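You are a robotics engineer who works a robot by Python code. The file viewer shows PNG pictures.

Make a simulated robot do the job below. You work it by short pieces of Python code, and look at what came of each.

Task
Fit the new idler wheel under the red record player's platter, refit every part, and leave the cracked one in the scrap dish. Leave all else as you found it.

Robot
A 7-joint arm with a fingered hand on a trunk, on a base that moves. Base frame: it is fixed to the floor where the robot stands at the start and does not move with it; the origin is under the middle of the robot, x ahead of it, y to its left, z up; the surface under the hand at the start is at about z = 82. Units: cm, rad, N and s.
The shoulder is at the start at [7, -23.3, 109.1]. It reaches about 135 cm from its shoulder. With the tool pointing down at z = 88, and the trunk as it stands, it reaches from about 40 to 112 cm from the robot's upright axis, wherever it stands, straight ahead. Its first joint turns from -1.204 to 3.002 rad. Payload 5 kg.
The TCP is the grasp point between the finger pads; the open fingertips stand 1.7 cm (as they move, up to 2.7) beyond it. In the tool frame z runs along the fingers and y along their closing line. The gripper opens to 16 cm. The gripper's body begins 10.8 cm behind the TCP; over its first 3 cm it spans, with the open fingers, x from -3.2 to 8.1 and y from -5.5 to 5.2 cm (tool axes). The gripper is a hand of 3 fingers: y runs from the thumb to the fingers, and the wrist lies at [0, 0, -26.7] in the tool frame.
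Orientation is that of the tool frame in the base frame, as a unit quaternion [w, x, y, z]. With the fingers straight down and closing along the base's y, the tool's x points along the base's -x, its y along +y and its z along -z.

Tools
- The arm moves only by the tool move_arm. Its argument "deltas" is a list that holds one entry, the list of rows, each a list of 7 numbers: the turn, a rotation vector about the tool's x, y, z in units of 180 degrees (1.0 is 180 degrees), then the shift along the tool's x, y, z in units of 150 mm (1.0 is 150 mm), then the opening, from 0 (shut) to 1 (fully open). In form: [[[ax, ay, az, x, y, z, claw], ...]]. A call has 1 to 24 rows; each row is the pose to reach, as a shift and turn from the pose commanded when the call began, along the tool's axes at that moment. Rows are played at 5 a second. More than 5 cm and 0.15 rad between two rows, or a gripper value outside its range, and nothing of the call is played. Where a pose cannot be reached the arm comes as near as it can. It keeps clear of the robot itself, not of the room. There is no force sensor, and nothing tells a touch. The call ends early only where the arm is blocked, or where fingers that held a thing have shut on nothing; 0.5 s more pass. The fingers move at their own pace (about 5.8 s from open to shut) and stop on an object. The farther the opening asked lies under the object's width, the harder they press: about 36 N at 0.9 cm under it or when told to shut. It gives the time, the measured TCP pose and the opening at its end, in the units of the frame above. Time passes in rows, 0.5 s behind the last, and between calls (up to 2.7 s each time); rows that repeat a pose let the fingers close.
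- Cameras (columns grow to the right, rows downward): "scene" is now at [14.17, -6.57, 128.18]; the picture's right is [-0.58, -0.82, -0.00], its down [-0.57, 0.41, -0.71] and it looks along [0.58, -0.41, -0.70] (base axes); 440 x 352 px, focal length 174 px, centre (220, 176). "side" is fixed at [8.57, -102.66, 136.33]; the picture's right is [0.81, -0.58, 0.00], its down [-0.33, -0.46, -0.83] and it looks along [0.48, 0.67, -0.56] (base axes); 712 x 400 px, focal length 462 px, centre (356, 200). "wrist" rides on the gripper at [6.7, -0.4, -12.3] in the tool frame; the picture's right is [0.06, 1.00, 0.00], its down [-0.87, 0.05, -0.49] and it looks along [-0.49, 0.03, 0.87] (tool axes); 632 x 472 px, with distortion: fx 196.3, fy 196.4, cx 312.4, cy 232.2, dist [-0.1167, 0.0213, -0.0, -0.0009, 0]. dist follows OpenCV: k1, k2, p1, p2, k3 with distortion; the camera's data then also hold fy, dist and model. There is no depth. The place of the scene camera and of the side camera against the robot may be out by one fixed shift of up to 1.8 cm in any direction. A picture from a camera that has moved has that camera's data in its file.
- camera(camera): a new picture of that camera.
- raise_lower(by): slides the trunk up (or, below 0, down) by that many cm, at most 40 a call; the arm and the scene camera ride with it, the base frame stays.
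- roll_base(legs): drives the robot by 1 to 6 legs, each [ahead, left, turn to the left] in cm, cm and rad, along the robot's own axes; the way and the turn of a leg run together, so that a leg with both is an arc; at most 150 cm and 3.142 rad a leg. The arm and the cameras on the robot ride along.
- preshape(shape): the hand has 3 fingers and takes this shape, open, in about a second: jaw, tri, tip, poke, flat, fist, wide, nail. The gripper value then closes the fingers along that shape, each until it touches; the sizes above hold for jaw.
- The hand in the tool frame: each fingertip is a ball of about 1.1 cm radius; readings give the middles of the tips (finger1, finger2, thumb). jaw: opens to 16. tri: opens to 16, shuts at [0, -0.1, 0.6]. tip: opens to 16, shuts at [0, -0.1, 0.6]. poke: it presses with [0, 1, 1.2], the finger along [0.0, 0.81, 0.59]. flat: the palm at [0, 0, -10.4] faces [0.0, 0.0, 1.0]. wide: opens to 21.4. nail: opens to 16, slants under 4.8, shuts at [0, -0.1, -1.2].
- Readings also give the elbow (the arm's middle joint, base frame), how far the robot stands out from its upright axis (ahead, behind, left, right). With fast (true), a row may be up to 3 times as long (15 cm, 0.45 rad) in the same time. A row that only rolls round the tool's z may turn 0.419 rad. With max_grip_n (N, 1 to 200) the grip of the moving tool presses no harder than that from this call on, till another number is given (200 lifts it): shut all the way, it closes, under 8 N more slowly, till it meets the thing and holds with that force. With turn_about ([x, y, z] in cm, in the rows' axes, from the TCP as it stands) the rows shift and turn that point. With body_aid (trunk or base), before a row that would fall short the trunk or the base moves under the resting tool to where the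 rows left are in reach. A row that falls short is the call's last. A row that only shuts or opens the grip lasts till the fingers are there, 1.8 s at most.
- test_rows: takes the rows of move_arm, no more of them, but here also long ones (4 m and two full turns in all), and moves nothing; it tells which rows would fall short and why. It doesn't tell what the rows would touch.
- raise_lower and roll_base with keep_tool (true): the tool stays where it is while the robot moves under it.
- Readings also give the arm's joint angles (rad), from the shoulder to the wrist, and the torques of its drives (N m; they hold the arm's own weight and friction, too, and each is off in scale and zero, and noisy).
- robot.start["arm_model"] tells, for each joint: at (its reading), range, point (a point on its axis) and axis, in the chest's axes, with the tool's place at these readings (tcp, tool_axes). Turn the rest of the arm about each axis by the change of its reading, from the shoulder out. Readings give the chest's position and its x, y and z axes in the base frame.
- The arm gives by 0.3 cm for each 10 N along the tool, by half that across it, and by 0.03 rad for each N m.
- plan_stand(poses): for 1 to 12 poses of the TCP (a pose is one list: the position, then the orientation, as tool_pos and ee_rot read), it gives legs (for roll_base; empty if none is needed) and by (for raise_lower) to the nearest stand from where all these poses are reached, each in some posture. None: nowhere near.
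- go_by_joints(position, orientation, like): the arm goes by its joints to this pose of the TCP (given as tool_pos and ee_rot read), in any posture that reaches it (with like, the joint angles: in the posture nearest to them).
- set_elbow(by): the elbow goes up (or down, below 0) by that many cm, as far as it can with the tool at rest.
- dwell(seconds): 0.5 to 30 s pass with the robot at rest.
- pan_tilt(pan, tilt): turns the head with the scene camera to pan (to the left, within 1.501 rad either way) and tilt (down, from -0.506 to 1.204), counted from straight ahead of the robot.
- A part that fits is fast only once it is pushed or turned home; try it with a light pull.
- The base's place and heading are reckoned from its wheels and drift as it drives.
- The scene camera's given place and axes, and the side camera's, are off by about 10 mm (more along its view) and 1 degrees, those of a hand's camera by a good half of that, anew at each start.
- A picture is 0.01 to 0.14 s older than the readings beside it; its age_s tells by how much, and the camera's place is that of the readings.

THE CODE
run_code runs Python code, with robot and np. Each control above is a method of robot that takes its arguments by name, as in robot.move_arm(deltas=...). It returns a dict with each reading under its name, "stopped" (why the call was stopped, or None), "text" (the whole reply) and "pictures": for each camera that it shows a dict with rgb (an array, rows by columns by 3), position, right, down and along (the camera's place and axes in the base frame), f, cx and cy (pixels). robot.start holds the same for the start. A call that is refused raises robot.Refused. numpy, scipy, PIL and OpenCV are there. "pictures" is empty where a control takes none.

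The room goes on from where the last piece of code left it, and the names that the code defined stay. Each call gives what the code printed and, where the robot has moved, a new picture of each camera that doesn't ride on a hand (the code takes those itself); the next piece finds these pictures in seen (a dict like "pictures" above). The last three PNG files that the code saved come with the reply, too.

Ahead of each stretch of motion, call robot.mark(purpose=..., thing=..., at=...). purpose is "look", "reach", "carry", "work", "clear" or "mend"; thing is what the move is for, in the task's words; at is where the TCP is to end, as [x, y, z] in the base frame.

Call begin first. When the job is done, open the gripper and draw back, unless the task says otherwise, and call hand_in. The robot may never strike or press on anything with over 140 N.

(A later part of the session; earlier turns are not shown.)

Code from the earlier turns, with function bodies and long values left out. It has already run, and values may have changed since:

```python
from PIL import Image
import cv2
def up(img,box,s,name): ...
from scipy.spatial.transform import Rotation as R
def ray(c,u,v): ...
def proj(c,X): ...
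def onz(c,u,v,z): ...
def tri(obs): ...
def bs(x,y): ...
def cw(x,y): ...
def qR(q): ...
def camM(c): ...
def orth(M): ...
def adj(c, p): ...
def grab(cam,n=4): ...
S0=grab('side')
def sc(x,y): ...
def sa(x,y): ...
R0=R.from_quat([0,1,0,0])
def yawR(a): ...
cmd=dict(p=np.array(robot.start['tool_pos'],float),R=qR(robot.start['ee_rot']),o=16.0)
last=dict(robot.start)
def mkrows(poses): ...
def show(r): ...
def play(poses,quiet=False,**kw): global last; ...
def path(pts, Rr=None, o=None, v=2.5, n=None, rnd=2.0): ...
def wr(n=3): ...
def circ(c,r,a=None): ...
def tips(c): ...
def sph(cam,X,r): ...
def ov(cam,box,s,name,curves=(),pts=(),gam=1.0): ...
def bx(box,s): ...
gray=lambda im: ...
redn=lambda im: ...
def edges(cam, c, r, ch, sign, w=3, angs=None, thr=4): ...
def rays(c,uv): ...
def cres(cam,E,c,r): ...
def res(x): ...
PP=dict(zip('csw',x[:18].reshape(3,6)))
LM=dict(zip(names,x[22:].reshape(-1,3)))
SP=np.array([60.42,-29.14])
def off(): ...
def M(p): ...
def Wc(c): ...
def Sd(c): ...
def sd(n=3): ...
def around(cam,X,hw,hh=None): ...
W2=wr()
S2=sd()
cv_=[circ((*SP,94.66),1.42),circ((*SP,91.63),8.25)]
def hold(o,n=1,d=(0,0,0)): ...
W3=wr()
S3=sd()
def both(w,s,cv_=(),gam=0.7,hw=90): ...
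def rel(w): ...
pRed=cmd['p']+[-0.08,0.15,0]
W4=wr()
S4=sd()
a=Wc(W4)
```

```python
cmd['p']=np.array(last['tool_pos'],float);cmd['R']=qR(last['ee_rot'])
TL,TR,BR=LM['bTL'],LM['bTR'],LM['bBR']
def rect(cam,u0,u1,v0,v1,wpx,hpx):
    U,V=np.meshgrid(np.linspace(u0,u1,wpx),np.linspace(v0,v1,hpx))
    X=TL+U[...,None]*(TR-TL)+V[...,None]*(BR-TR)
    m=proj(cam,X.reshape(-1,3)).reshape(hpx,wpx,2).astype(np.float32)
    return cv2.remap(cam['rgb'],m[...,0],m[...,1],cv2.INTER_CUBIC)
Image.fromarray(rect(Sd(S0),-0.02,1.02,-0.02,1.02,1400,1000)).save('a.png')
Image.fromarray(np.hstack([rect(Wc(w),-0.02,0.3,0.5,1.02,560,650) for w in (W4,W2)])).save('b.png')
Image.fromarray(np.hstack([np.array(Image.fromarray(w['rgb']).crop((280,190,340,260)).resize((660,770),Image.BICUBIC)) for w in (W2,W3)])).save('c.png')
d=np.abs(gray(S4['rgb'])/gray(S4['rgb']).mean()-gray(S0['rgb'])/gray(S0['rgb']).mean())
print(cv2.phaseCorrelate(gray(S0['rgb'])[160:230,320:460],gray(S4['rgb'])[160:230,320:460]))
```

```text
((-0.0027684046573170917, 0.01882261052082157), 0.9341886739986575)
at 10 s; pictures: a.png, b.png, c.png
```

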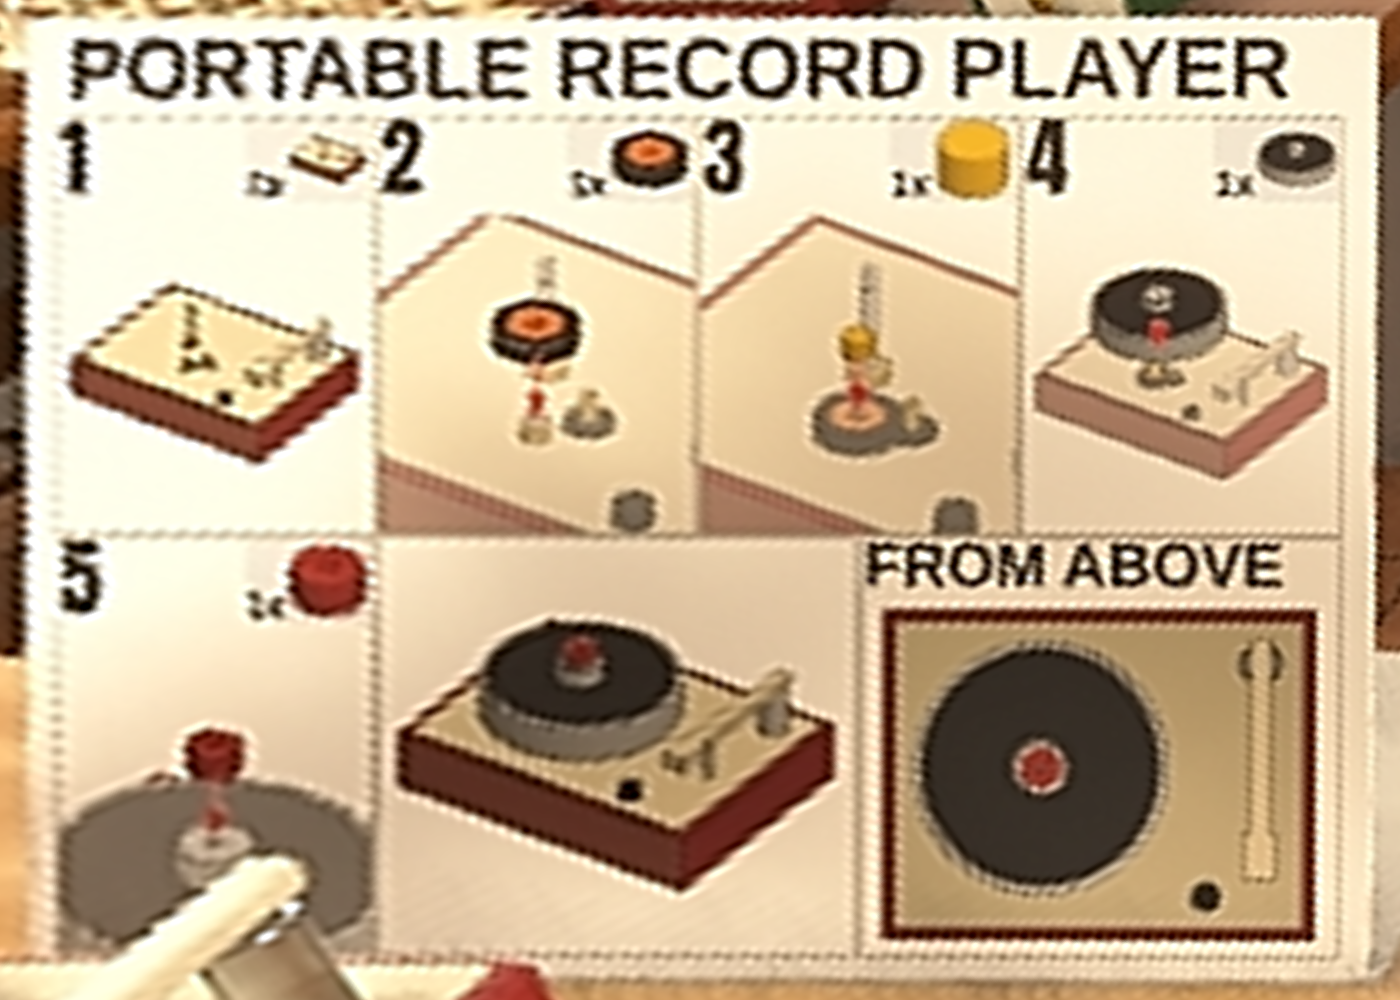

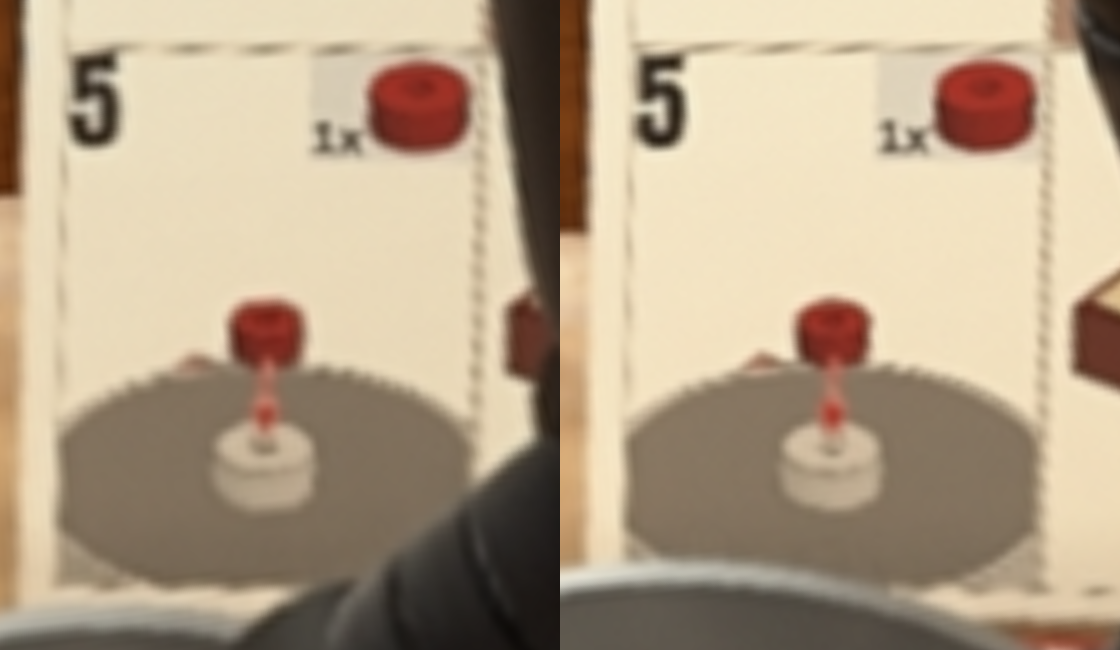

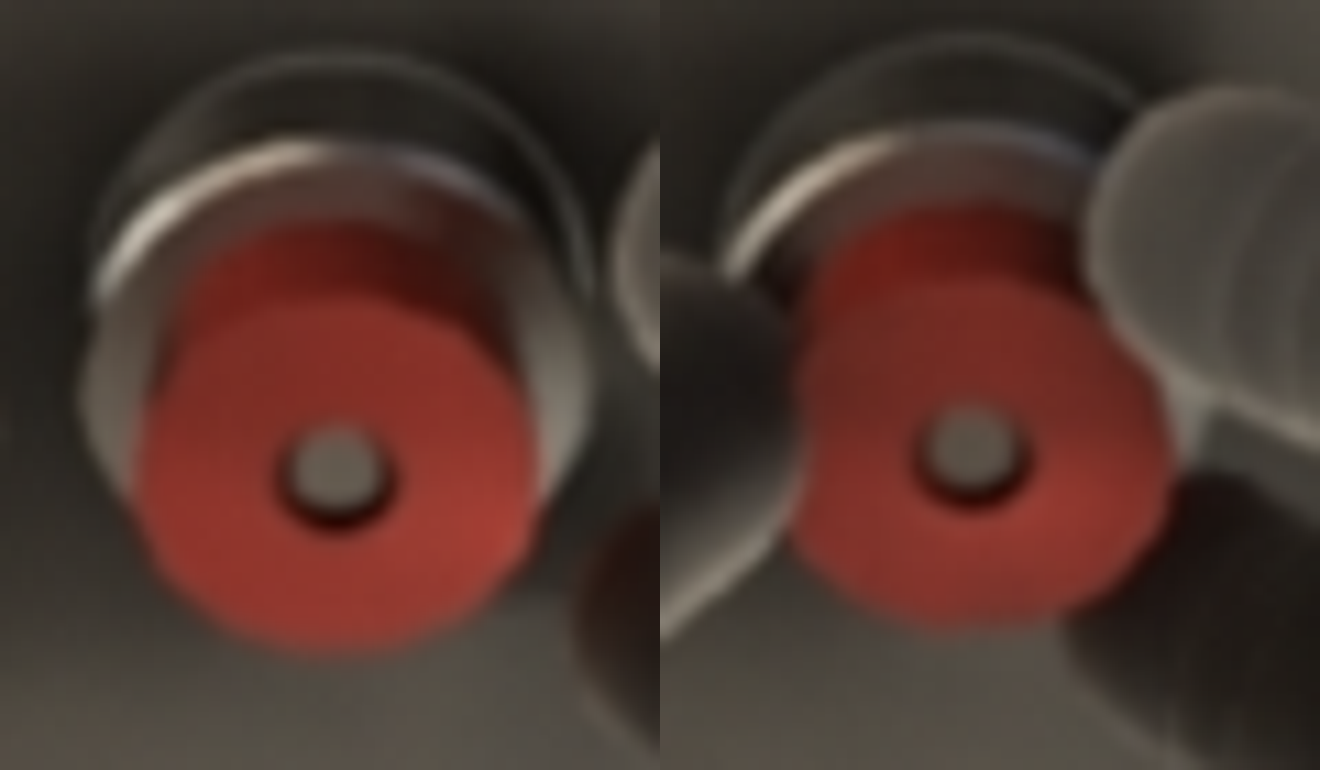

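```python
robot.mark(purpose='mend',thing='red cap: grip it anew, lower and firmer',at=[60.4,-29.15,94.5])
p=cmd['p'].copy(); g=np.array([60.40,-29.17,94.52])
r=play([(p,cmd['R'],3.8)]+path([g],R0,3.8,n=4),max_grip_n=200)
W5=wr();S5=sd(); both(W5,S5,cv_); print(off()); rel(W5)
```

```text
{'stopped': None, 'time': 11.5, 'tool_pos': [60.49, -29.08, 94.48], 'ee_rot': [-0.002, 0.0, 1.0, 0.002], 'opening': 3.75, 'fingertips': [[1.59, 3.09, 0.67], [-1.51, 2.88, 0.58], [-0.05, -3.06, 0.49]], 'joint angles': [2.478, 0.817, -2.26, 2.19, -1.262, 0.487, 1.239], 'joint torques': [37.1, -14.89, 16.24, -8.21, 0.27, -0.01, 0.22], 'chest position': [0.46, -0.56, 109.0]}
[ 0.09  0.09 -0.04]
[  6.899  -0.411 -12.154] [ 0.062  0.998  0.002 -0.868  0.055 -0.493 -0.492  0.029  0.87 ]
at 12 s; pictures: scene, side, a.png, b.png
```

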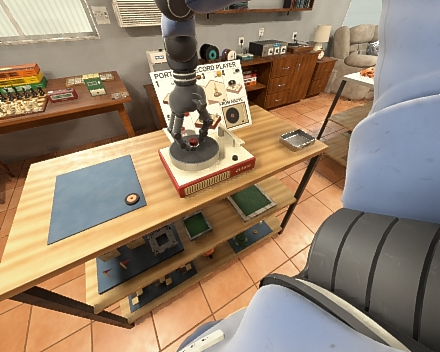

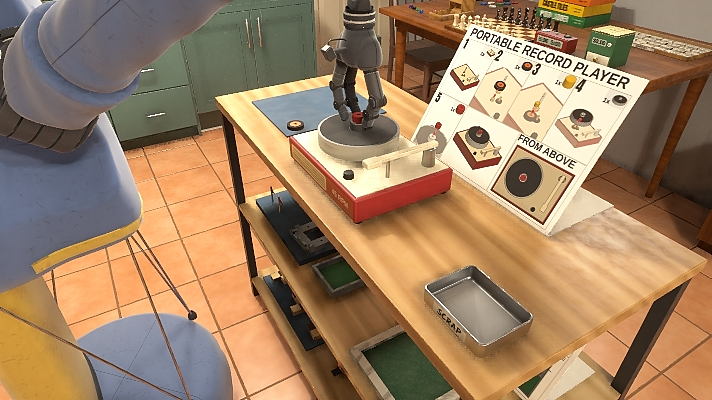

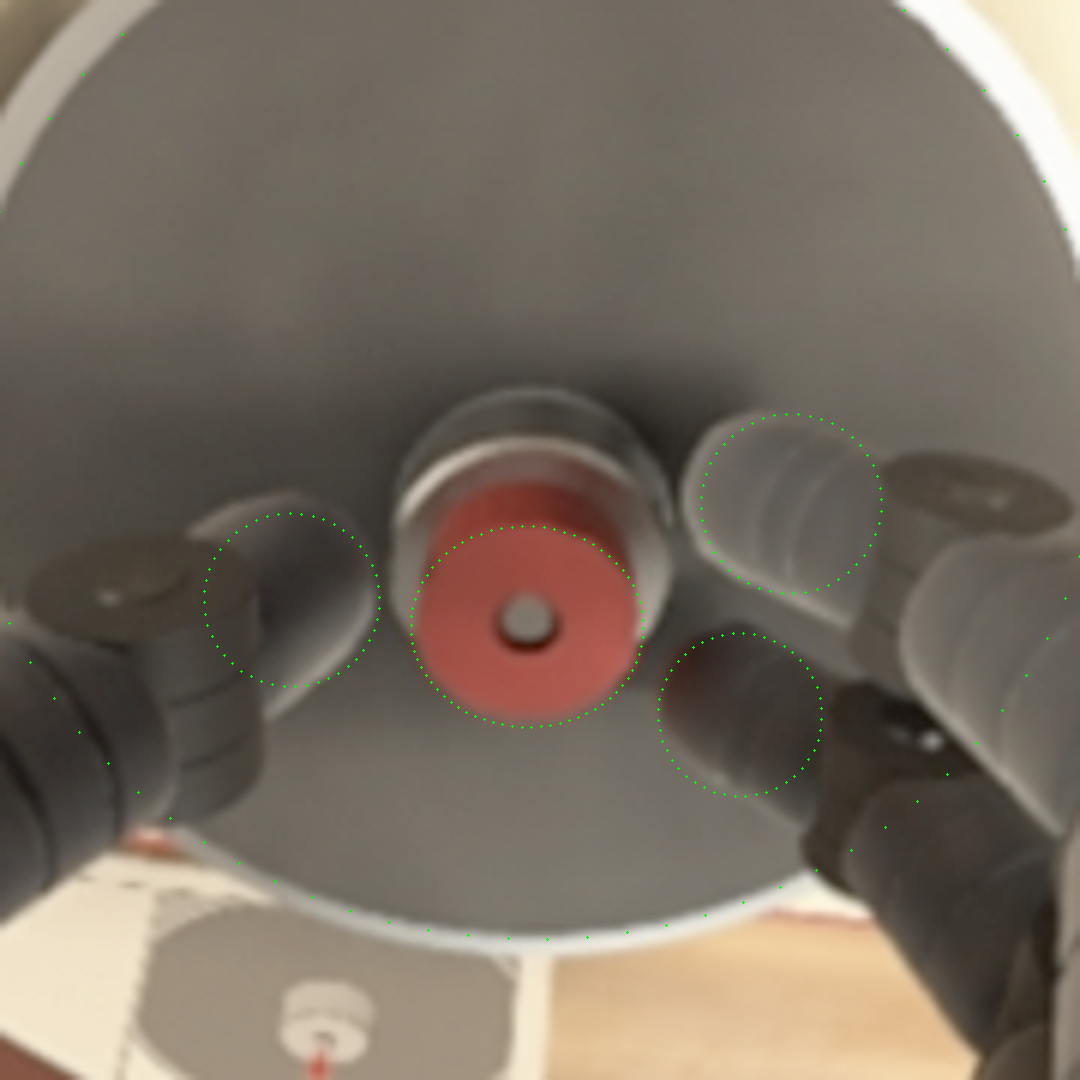

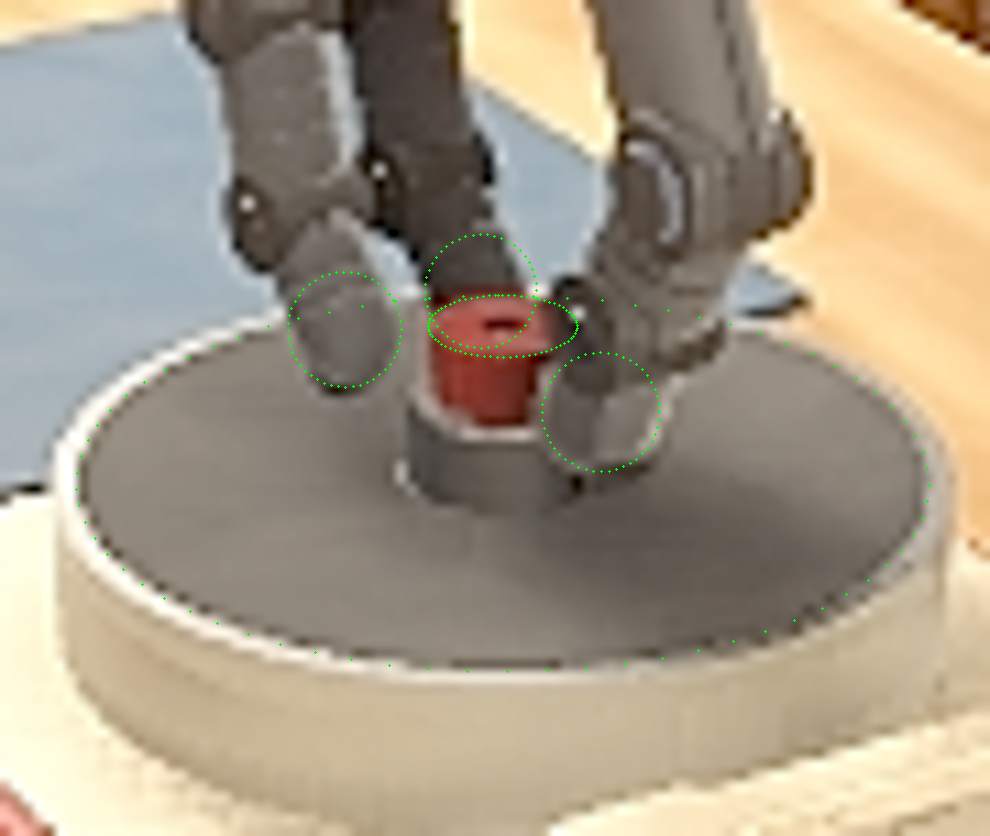

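```python
AM=robot.start['arm_model']
def fk(q):
    T=np.eye(4); ax=[];pt=[]
    for i in range(7):
        a=np.array(AM['axis'][i]);p=np.array(AM['point'][i])
        ax.append(T[:3,:3]@a);pt.append(T[:3,:3]@p+T[:3,3])
        Ri=R.from_rotvec(a/np.linalg.norm(a)*(q[i]-AM['at'][i])).as_matrix();Ti=np.eye(4);Ti[:3,:3]=Ri;Ti[:3,3]=p-Ri@p;T=T@Ti
    tcp=T[:3,:3]@AM['tcp']+T[:3,3]
    return tcp,np.array([np.cross(a,tcp-p)/100 for a,p in zip(ax,pt)])
print(fk(last['joint angles'])[1])
r=play(hold(0,3))
W6=wr();S6=sd(); both(W6,S6,cv_); print(off()); rel(W6)
def crop(c,box,s,gam=0.7):
    im=np.array(Image.fromarray(c['rgb']).crop(box).resize(((box[2]-box[0])*s,(box[3]-box[1])*s),Image.BICUBIC)); return (255*(im/255.)**gam).astype(np.uint8)
def strip(L,name): Image.fromarray(np.hstack(L)).save(name)
strip([crop(s,(340,100,380,140),16) for s in (S3,S6)],'c.png')
```

```text
[[ 0.14   0.002  0.531]
 [-0.033 -0.215 -0.042]
 [ 0.131  0.348  0.364]
 [-0.476  0.075 -0.225]
 [ 0.108  0.312 -0.002]
 [-0.252  0.087 -0.002]
 [-0.     0.    -0.   ]]
{'stopped': None, 'time': 13.0, 'tool_pos': [60.47, -29.19, 94.6], 'ee_rot': [-0.001, 0.0, 1.0, 0.002], 'opening': 2.29, 'fingertips': [[1.42, 1.89, 0.57], [-1.51, 2.04, 0.58], [-0.06, -2.42, 0.57]], 'joint angles': [2.48, 0.819, -2.26, 2.19, -1.262, 0.487, 1.237], 'joint torques': [33.66, -16.12, 15.01, -6.58, 0.67, -0.04, 0.22], 'chest position': [0.43, -0.55, 109.0]}
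[ 0.07 -0.02  0.08]
[  6.714  -0.331 -12.228] [ 0.062  0.998  0.002 -0.869  0.055 -0.492 -0.491  0.028  0.871]
at 13 s; pictures: scene, side, a.png, b.png, c.png
```

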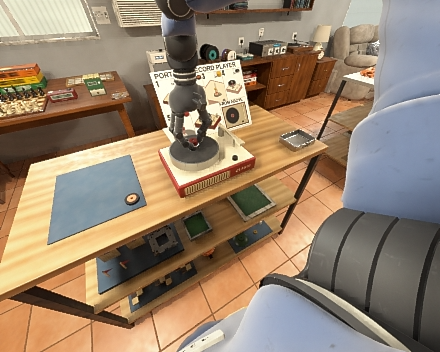

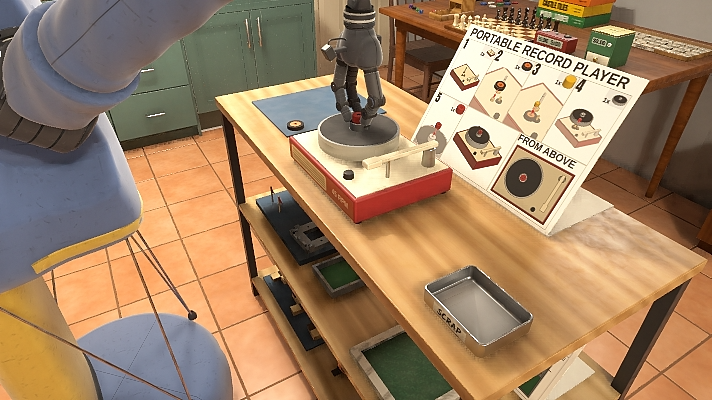

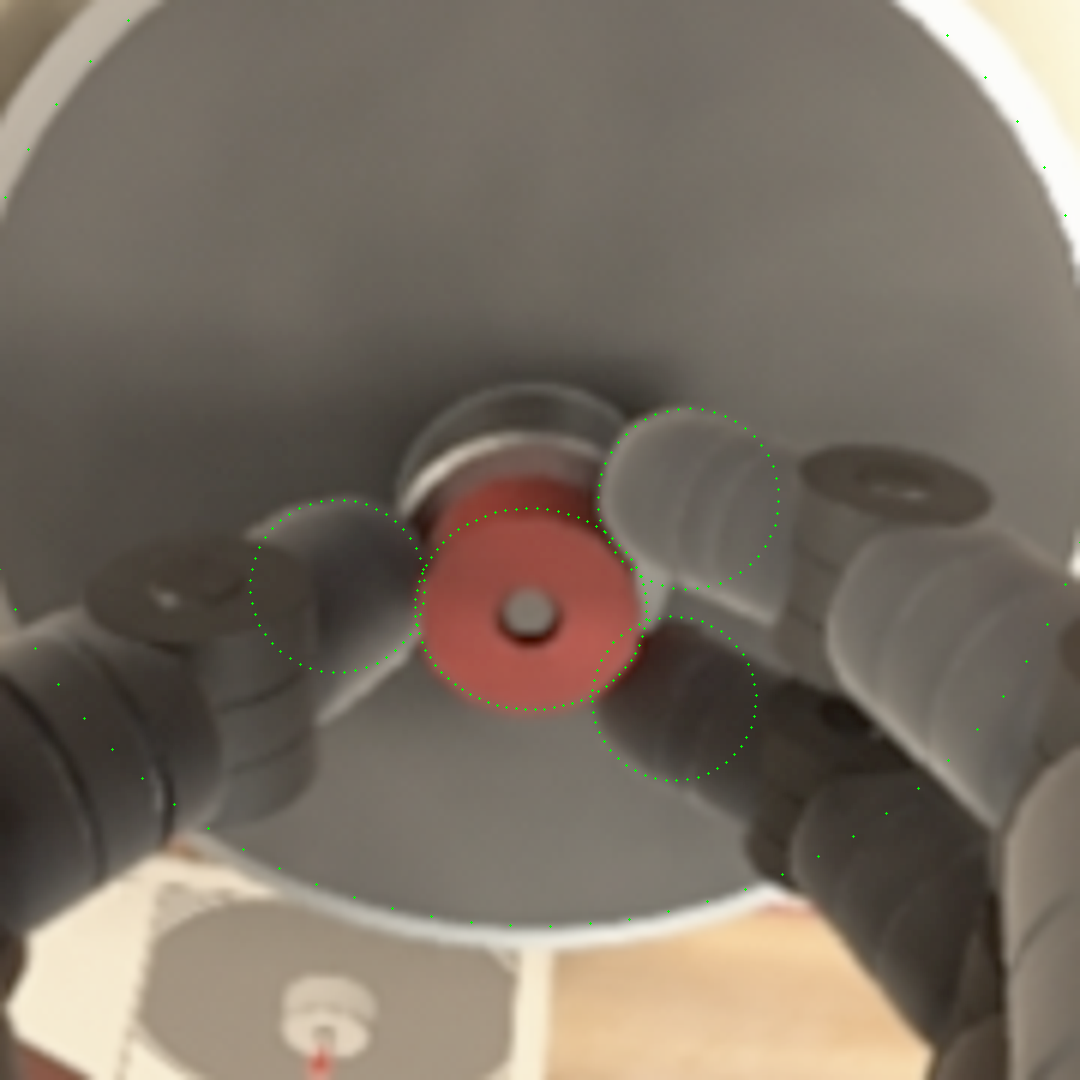

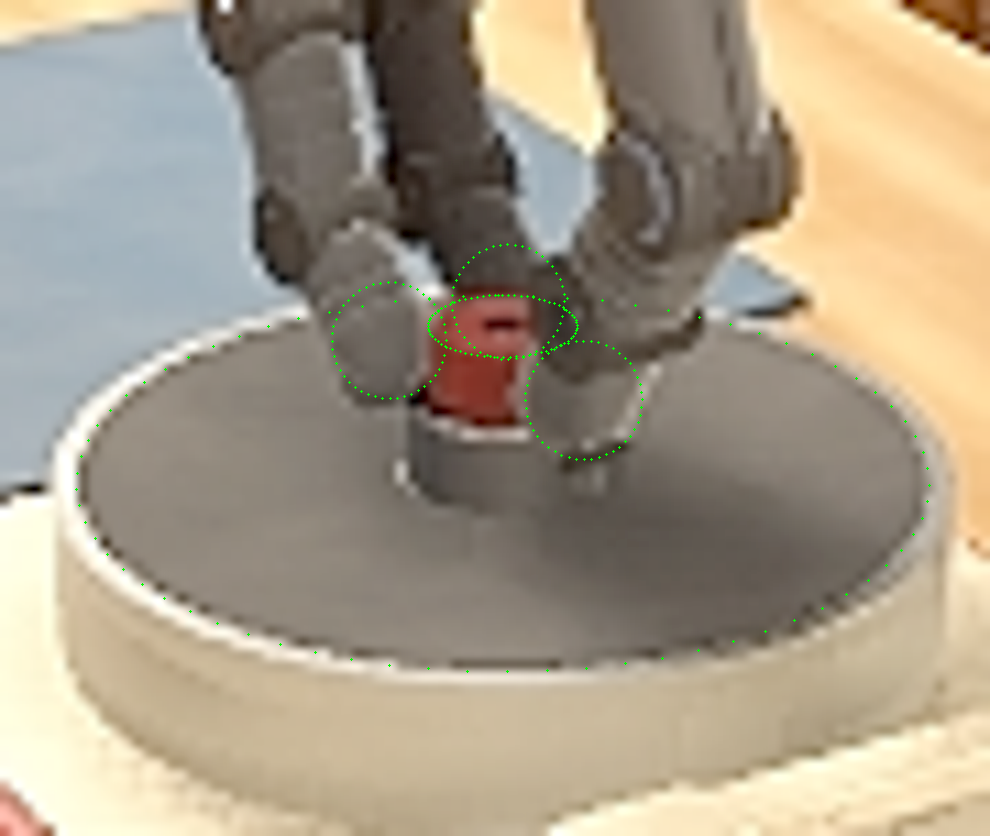

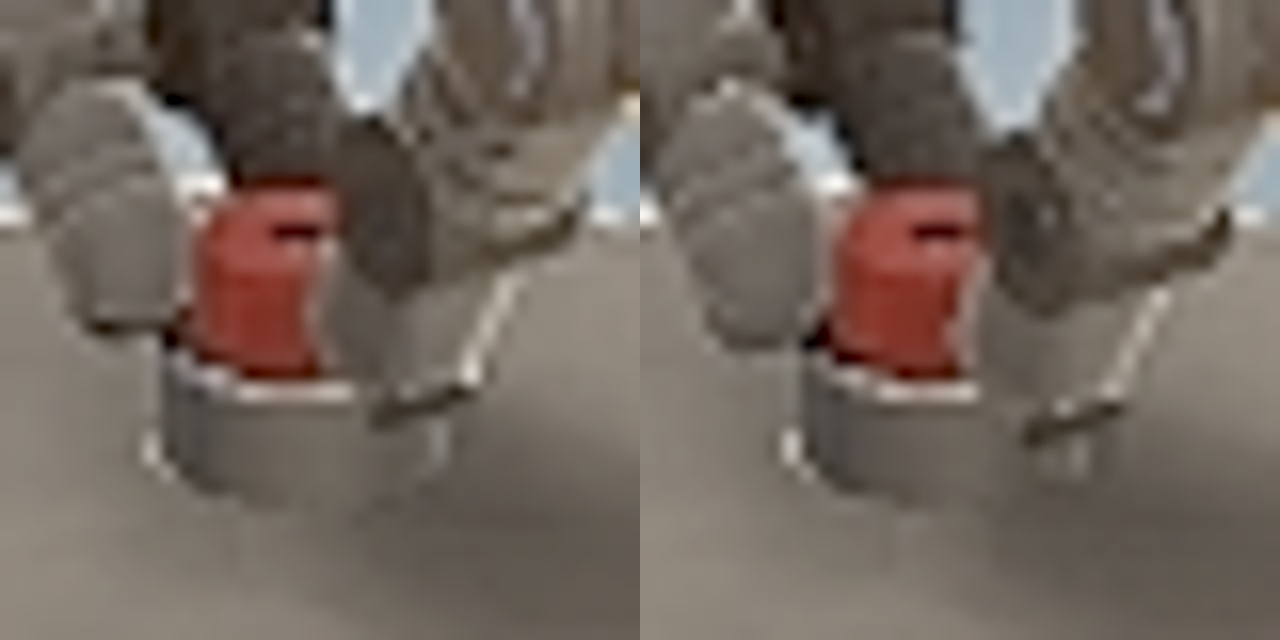

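```python
robot.mark(purpose='work',thing='red cap: pull it off the spindle',at=[60.4,-29.17,97.7])
r=play(hold(0,1,(0,0,0.15))+hold(0,1,(0,0,0.3)))
W7=wr();S7=sd(); print(off()); rel(W7)
strip([crop(s,(340,100,380,140),11) for s in (S3,S6,S7)],'c.png')
strip([crop(s,(275,185,345,260),7) for s in (W3,W6,W7)],'b.png')
```

```text
{'stopped': None, 'time': 13.9, 'tool_pos': [60.36, -29.2, 94.6], 'ee_rot': [-0.001, 0.0, 1.0, 0.003], 'opening': 2.12, 'fingertips': [[1.42, 1.89, 0.57], [-1.54, 2.06, 0.42], [-0.01, -2.26, 0.56]], 'joint angles': [2.482, 0.819, -2.258, 2.192, -1.265, 0.49, 1.237], 'joint torques': [35.48, -16.76, 15.71, -7.49, 0.73, 0.08, 0.2], 'chest position': [0.47, -0.57, 108.99]}
[-0.04 -0.03 -0.22]
[  6.805  -0.235 -12.418] [ 0.062  0.998  0.004 -0.869  0.056 -0.492 -0.491  0.027  0.87 ]
at 14 s; pictures: scene, side, c.png, b.png
```

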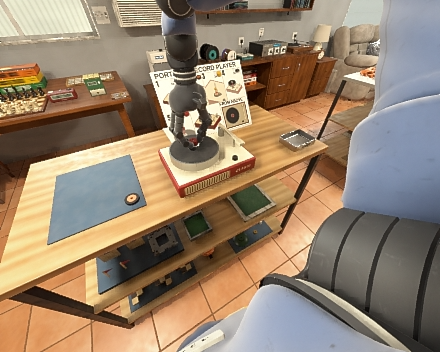

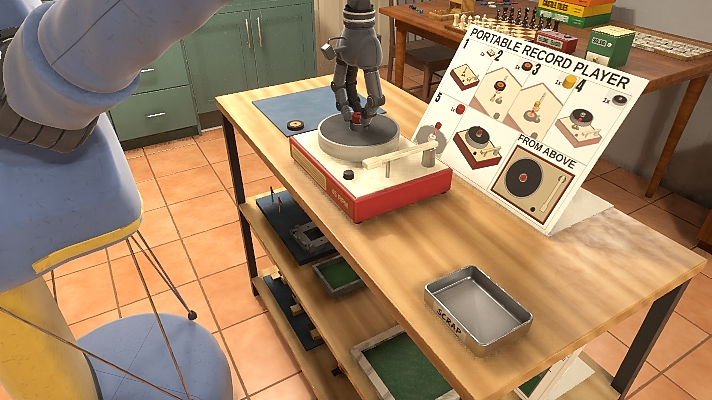

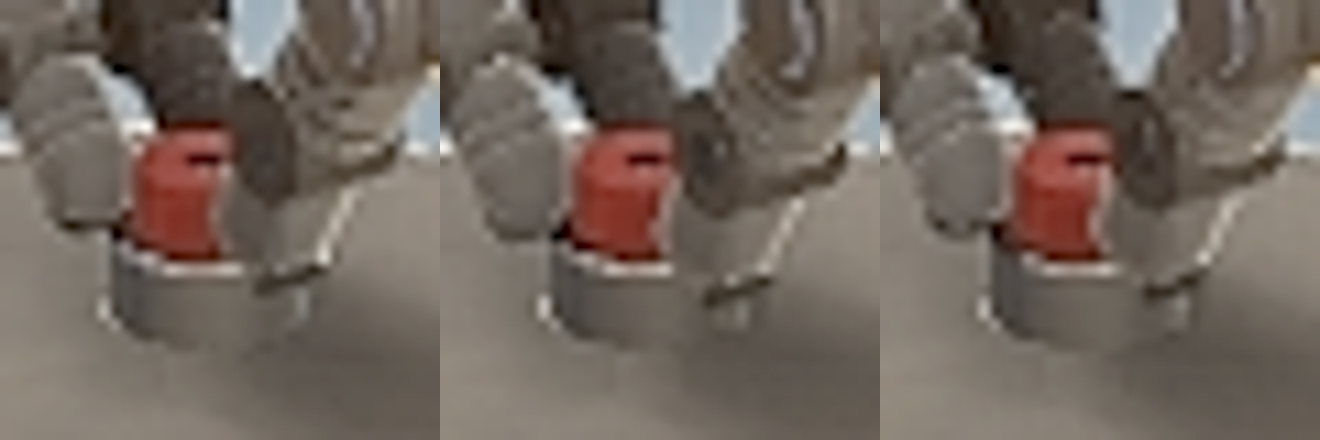

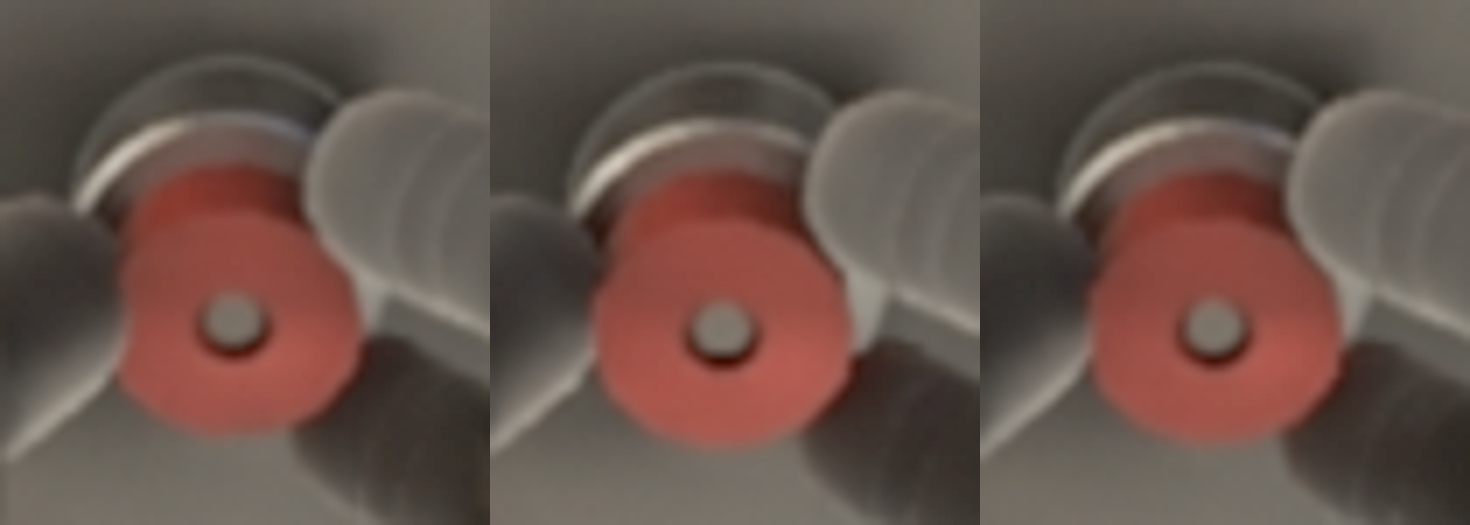

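```python
r=play(hold(0,1,(0,0,0.15))+hold(0,1,(0,0,0.3)))
W8=wr();S8=sd(); print(off()); rel(W8)
strip([crop(s,(340,100,380,140),11) for s in (S6,S7,S8)],'c.png')
strip([crop(s,(275,185,345,260),7) for s in (W6,W7,W8)],'b.png')
```

```text
{'stopped': None, 'time': 14.8, 'tool_pos': [60.35, -29.2, 94.9], 'ee_rot': [-0.001, 0.0, 1.0, 0.003], 'opening': 1.97, 'fingertips': [[1.42, 1.89, 0.57], [-1.46, 1.93, 0.62], [0.05, -2.2, 0.53]], 'joint angles': [2.484, 0.82, -2.257, 2.189, -1.267, 0.494, 1.234], 'joint torques': [40.5, -17.27, 18.02, -10.28, 0.25, -0.79, 0.27], 'chest position': [0.49, -0.57, 108.99]}
[-0.05 -0.03 -0.22]
[  6.755  -0.426 -12.319] [ 0.062  0.998  0.    -0.869  0.055 -0.491 -0.49   0.03   0.871]
at 15 s; pictures: scene, side, c.png, b.png
```

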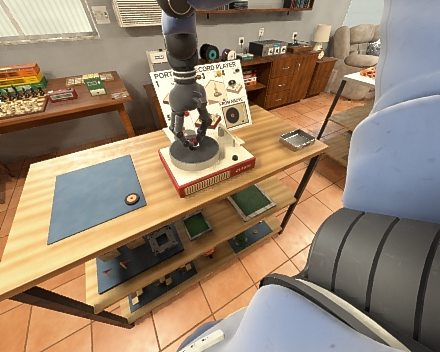

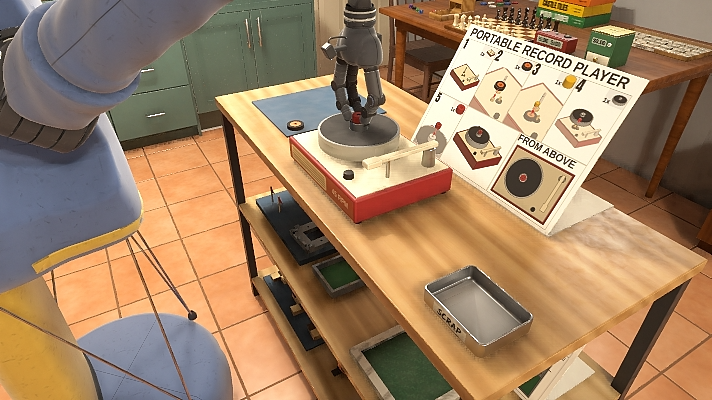

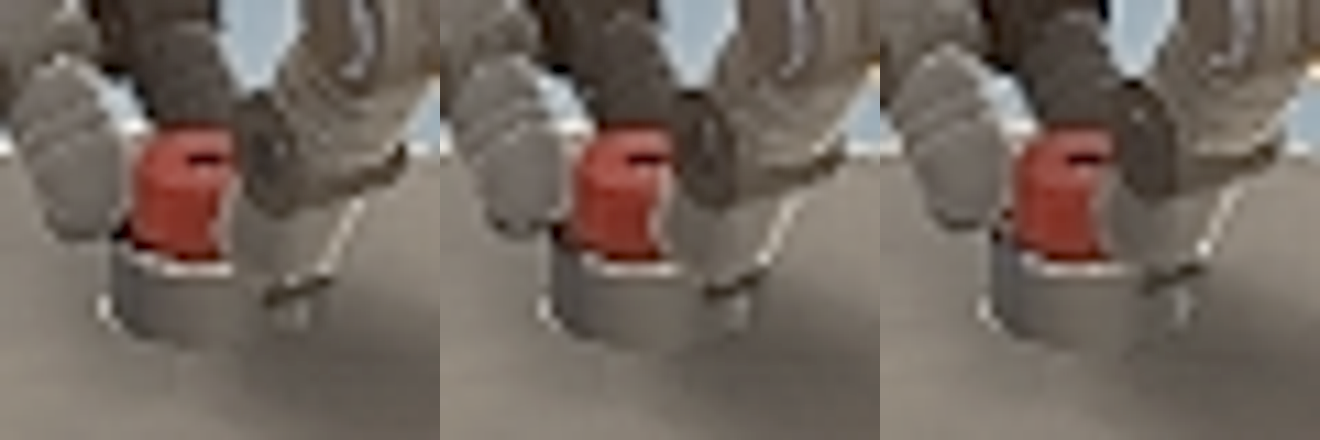

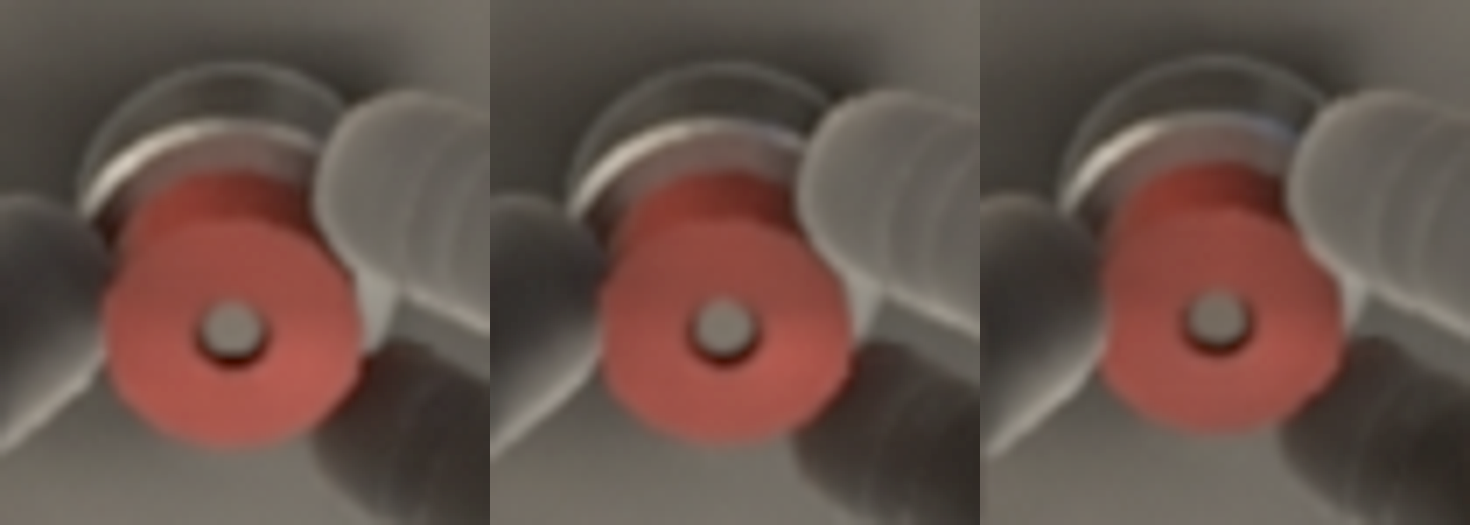

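```python
r=play(hold(0,1,(0,0,0.2))+hold(0,1,(0,0,0.35)))
W9=wr();S9=sd(); print(off()); rel(W9)
strip([crop(s,(340,100,380,140),11) for s in (S7,S8,S9)],'c.png')
strip([crop(s,(275,185,345,260),7) for s in (W7,W8,W9)],'b.png')
```

```text
{'stopped': None, 'time': 15.7, 'tool_pos': [60.46, -29.08, 94.99], 'ee_rot': [-0.002, 0.0, 1.0, 0.003], 'opening': 1.79, 'fingertips': [[1.58, 1.92, 0.71], [-1.46, 1.93, 0.62], [0.02, -2.06, 0.52]], 'joint angles': [2.492, 0.819, -2.267, 2.189, -1.257, 0.497, 1.234], 'joint torques': [42.6, -16.2, 20.82, -12.25, 0.18, -0.76, 0.15], 'chest position': [0.39, -0.52, 108.93]}
[ 0.06  0.09 -0.48]
[  6.619  -0.516 -12.247] [ 0.063  0.998 -0.002 -0.869  0.054 -0.492 -0.491  0.033  0.871]
at 16 s; pictures: scene, side, c.png, b.png
```

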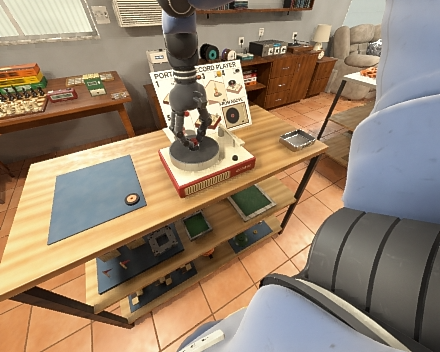

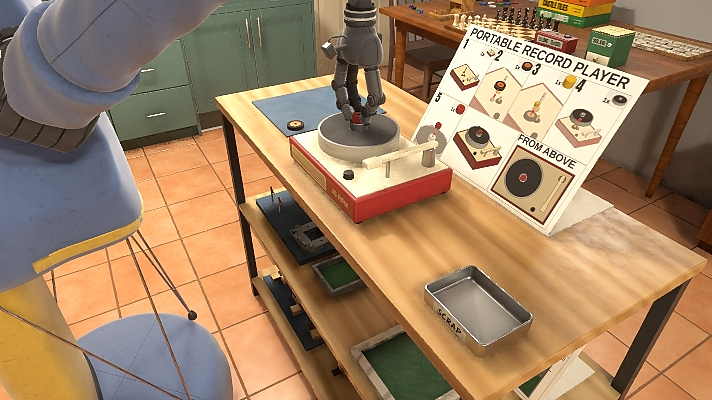

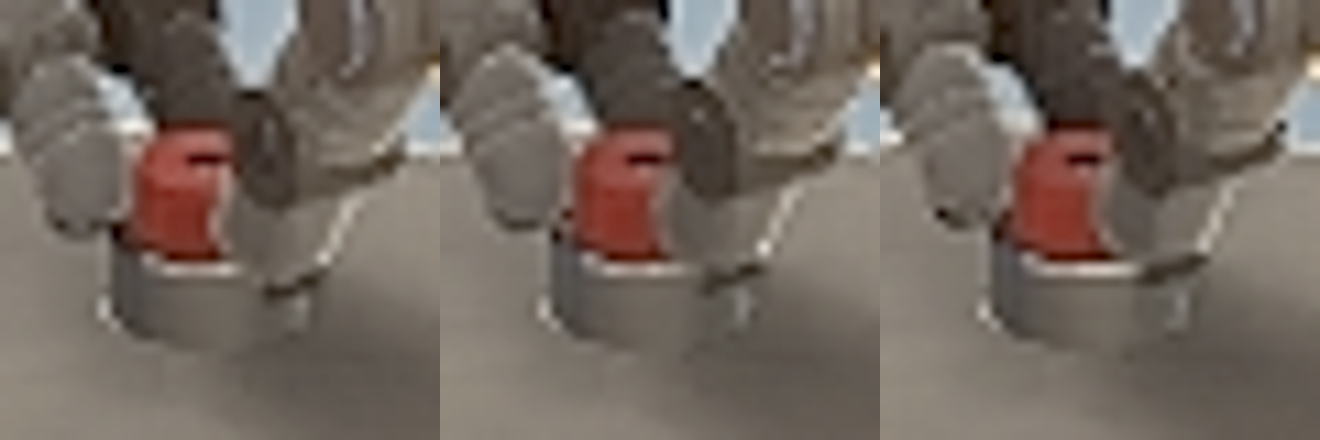

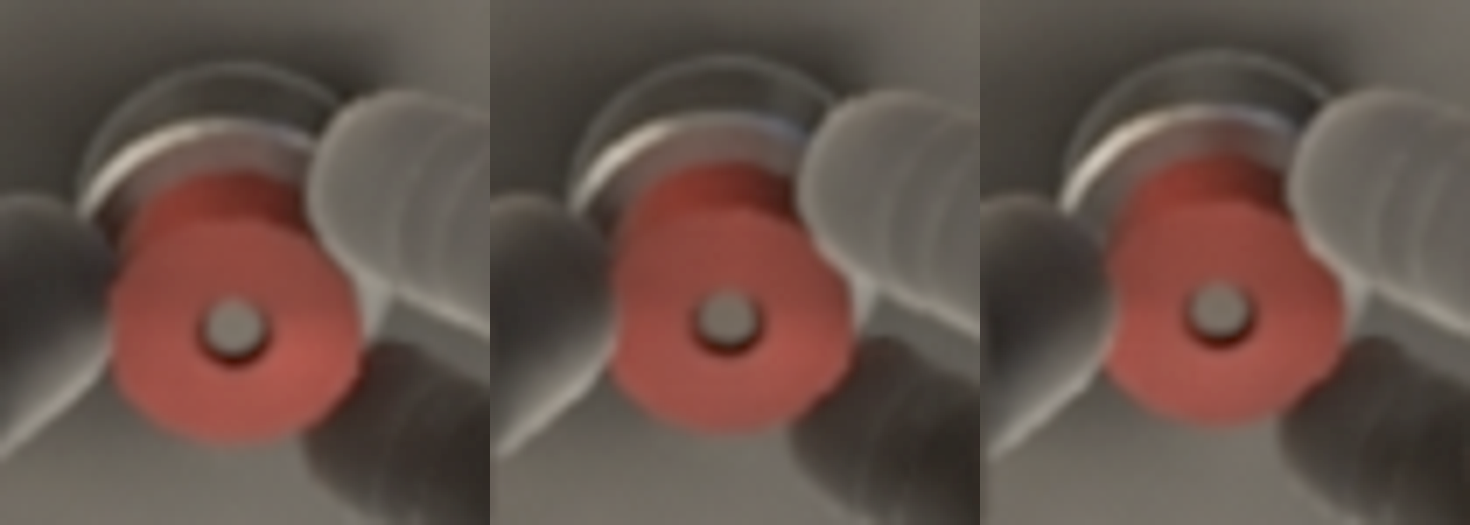

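```python
r=play(hold(0,1,(0,0,0.25))+hold(0,1,(0,0,0.45)))
W10=wr();S10=sd(); print(off()); rel(W10)
strip([crop(s,(340,100,380,140),11) for s in (S8,S9,S10)],'c.png')
strip([crop(s,(275,185,345,260),7) for s in (W8,W9,W10)],'b.png')
```

```text
{'stopped': None, 'time': 16.6, 'tool_pos': [60.21, -29.1, 95.9], 'ee_rot': [-0.001, -0.001, 1.0, 0.002], 'opening': 1.31, 'fingertips': [[1.44, 1.14, 0.4], [-1.5, 1.48, 0.49], [-0.03, -1.17, 0.04]], 'joint angles': [2.503, 0.813, -2.262, 2.183, -1.269, 0.511, 1.23], 'joint torques': [36.56, -16.7, 16.24, -10.8, 0.07, -1.56, 0.1], 'chest position': [0.4, -0.42, 108.99]}
[-0.19  0.07 -0.02]
[  6.696  -0.487 -12.299] [ 0.063  0.998  0.002 -0.87   0.056 -0.489 -0.489  0.029  0.872]
at 17 s; pictures: scene, side, c.png, b.png
```

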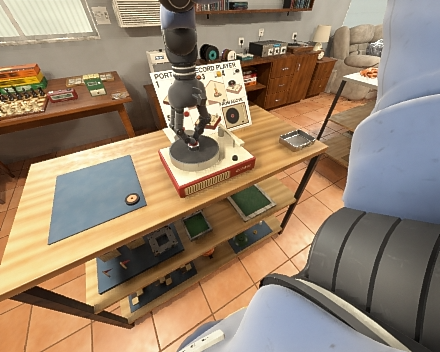

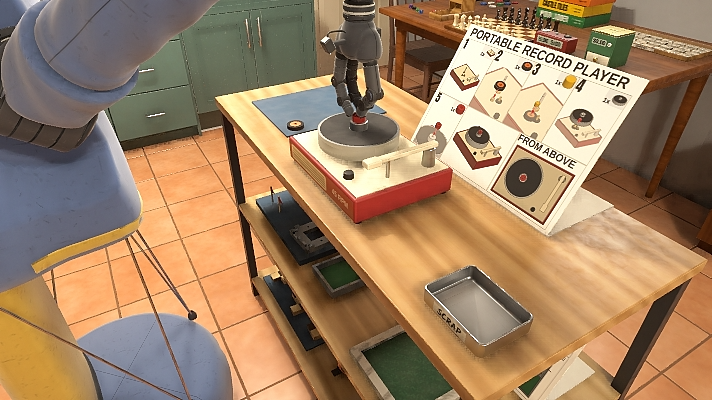

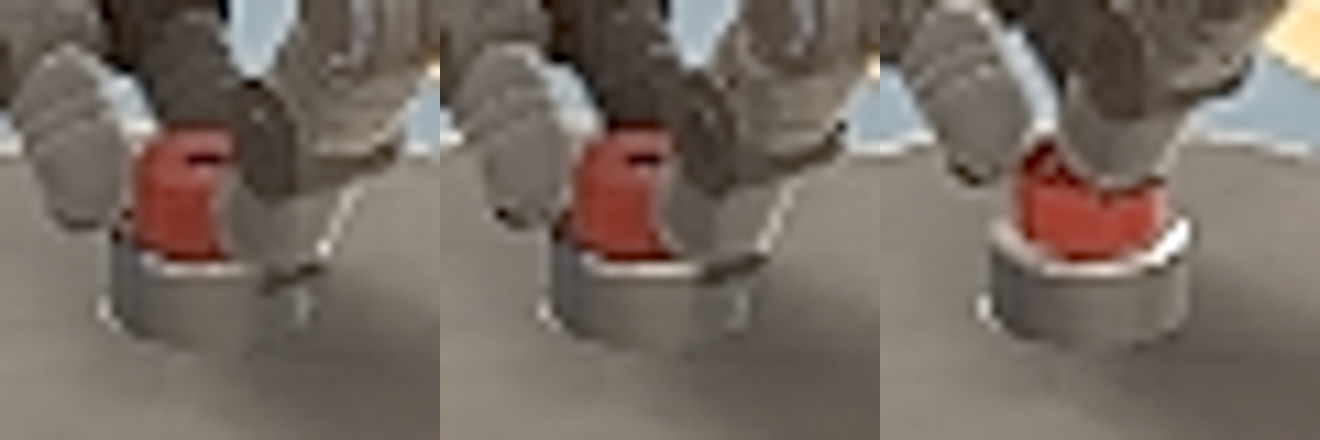

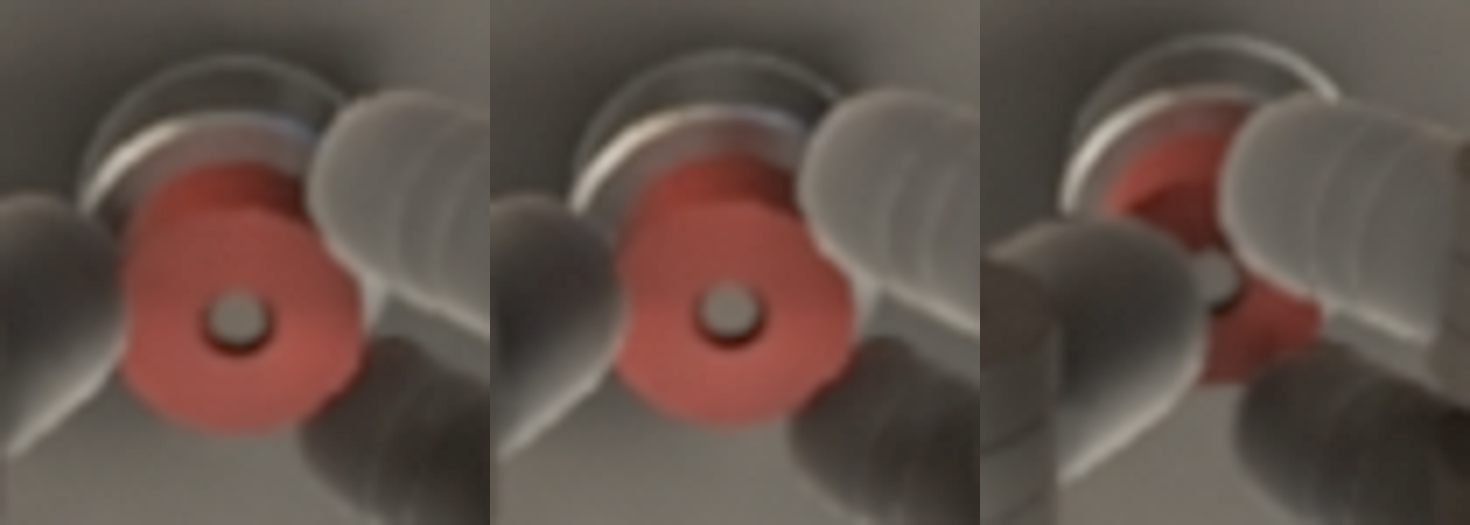

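```python
def shift(a,b,box):
    A=gray(a['rgb']).astype(np.float32);B=gray(b['rgb']).astype(np.float32)
    T=A[box[1]:box[3],box[0]:box[2]]; w=np.array([[1,0,box[0]],[0,1,box[1]]],np.float32)
    m=cv2.matchTemplate(B,T,cv2.TM_CCOEFF_NORMED);_,_,_,loc=cv2.minMaxLoc(m);w[:,2]=loc
    _,w=cv2.findTransformECC(T,B,w,cv2.MOTION_TRANSLATION,(3,100,1e-6),None,3); return w[:,2]-box[:2]
for s in (S3,S5,S6,S7,S8,S9,S10): print(shift(S5,s,(335,12,382,68))*0.205,s['rd']['tool_pos'])
robot.mark(purpose='mend',thing='red cap: grip it anew',at=[60.4,-29.19,94.68])
g=np.array([60.40,-29.19,94.68])
r=play(hold(3.6,1)+path([g],R0,3.6,n=3)+[(g,R0,0)]*2)
W11=wr();S11=sd()
robot.mark(purpose='work',thing='red cap: try turning it loose',at=[60.4,-29.19,94.75])
r=play([(g+[0,0,0.04],yawR(0.12),0),(g+[0,0,0.08],yawR(0.26),0)])
W12=wr();S12=sd()
strip([crop(s,(340,100,380,140),14) for s in (S11,S12)],'c.png')
strip([crop(s,(280,190,340,255),11) for s in (W11,W12)],'b.png')
```

```text
[ 0.117 -0.305] [60.29, -29.17, 94.72]
[-0.003  0.004] [60.49, -29.08, 94.48]
[ 0.029 -0.132] [60.47, -29.19, 94.6]
[-0.012 -0.268] [60.36, -29.2, 94.6]
[ 0.078 -0.439] [60.35, -29.2, 94.9]
[ 0.145 -0.564] [60.46, -29.08, 94.99]
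[-0.078 -1.748] [60.21, -29.1, 95.9]
{'stopped': None, 'time': 19.8, 'tool_pos': [60.24, -29.26, 94.73], 'ee_rot': [-0.001, 0.0, 1.0, 0.002], 'opening': 1.75, 'fingertips': [[1.49, 1.85, 0.7], [-1.43, 2.02, 0.55], [-0.05, -2.23, 0.46]], 'joint angles': [2.484, 0.82, -2.264, 2.192, -1.26, 0.49, 1.236], 'joint torques': [32.86, -15.55, 14.32, -7.05, 0.35, -0.02, 0.17], 'chest position': [0.42, -0.43, 108.97]}
{'stopped': None, 'time': 20.7, 'tool_pos': [60.21, -29.29, 94.74], 'ee_rot': [0.0, -0.128, 0.992, 0.001], 'opening': 1.72, 'fingertips': [[1.49, 1.85, 0.7], [-1.43, 2.02, 0.55], [-0.02, -2.11, 0.48]], 'joint angles': [2.492, 0.815, -2.274, 2.192, -1.253, 0.49, 0.979], 'joint torques': [35.75, -17.05, 14.99, -8.81, 0.12, -0.92, 0.23], 'chest position': [0.27, -0.45, 108.95]}
at 21 s; pictures: scene, side, c.png, b.png
```

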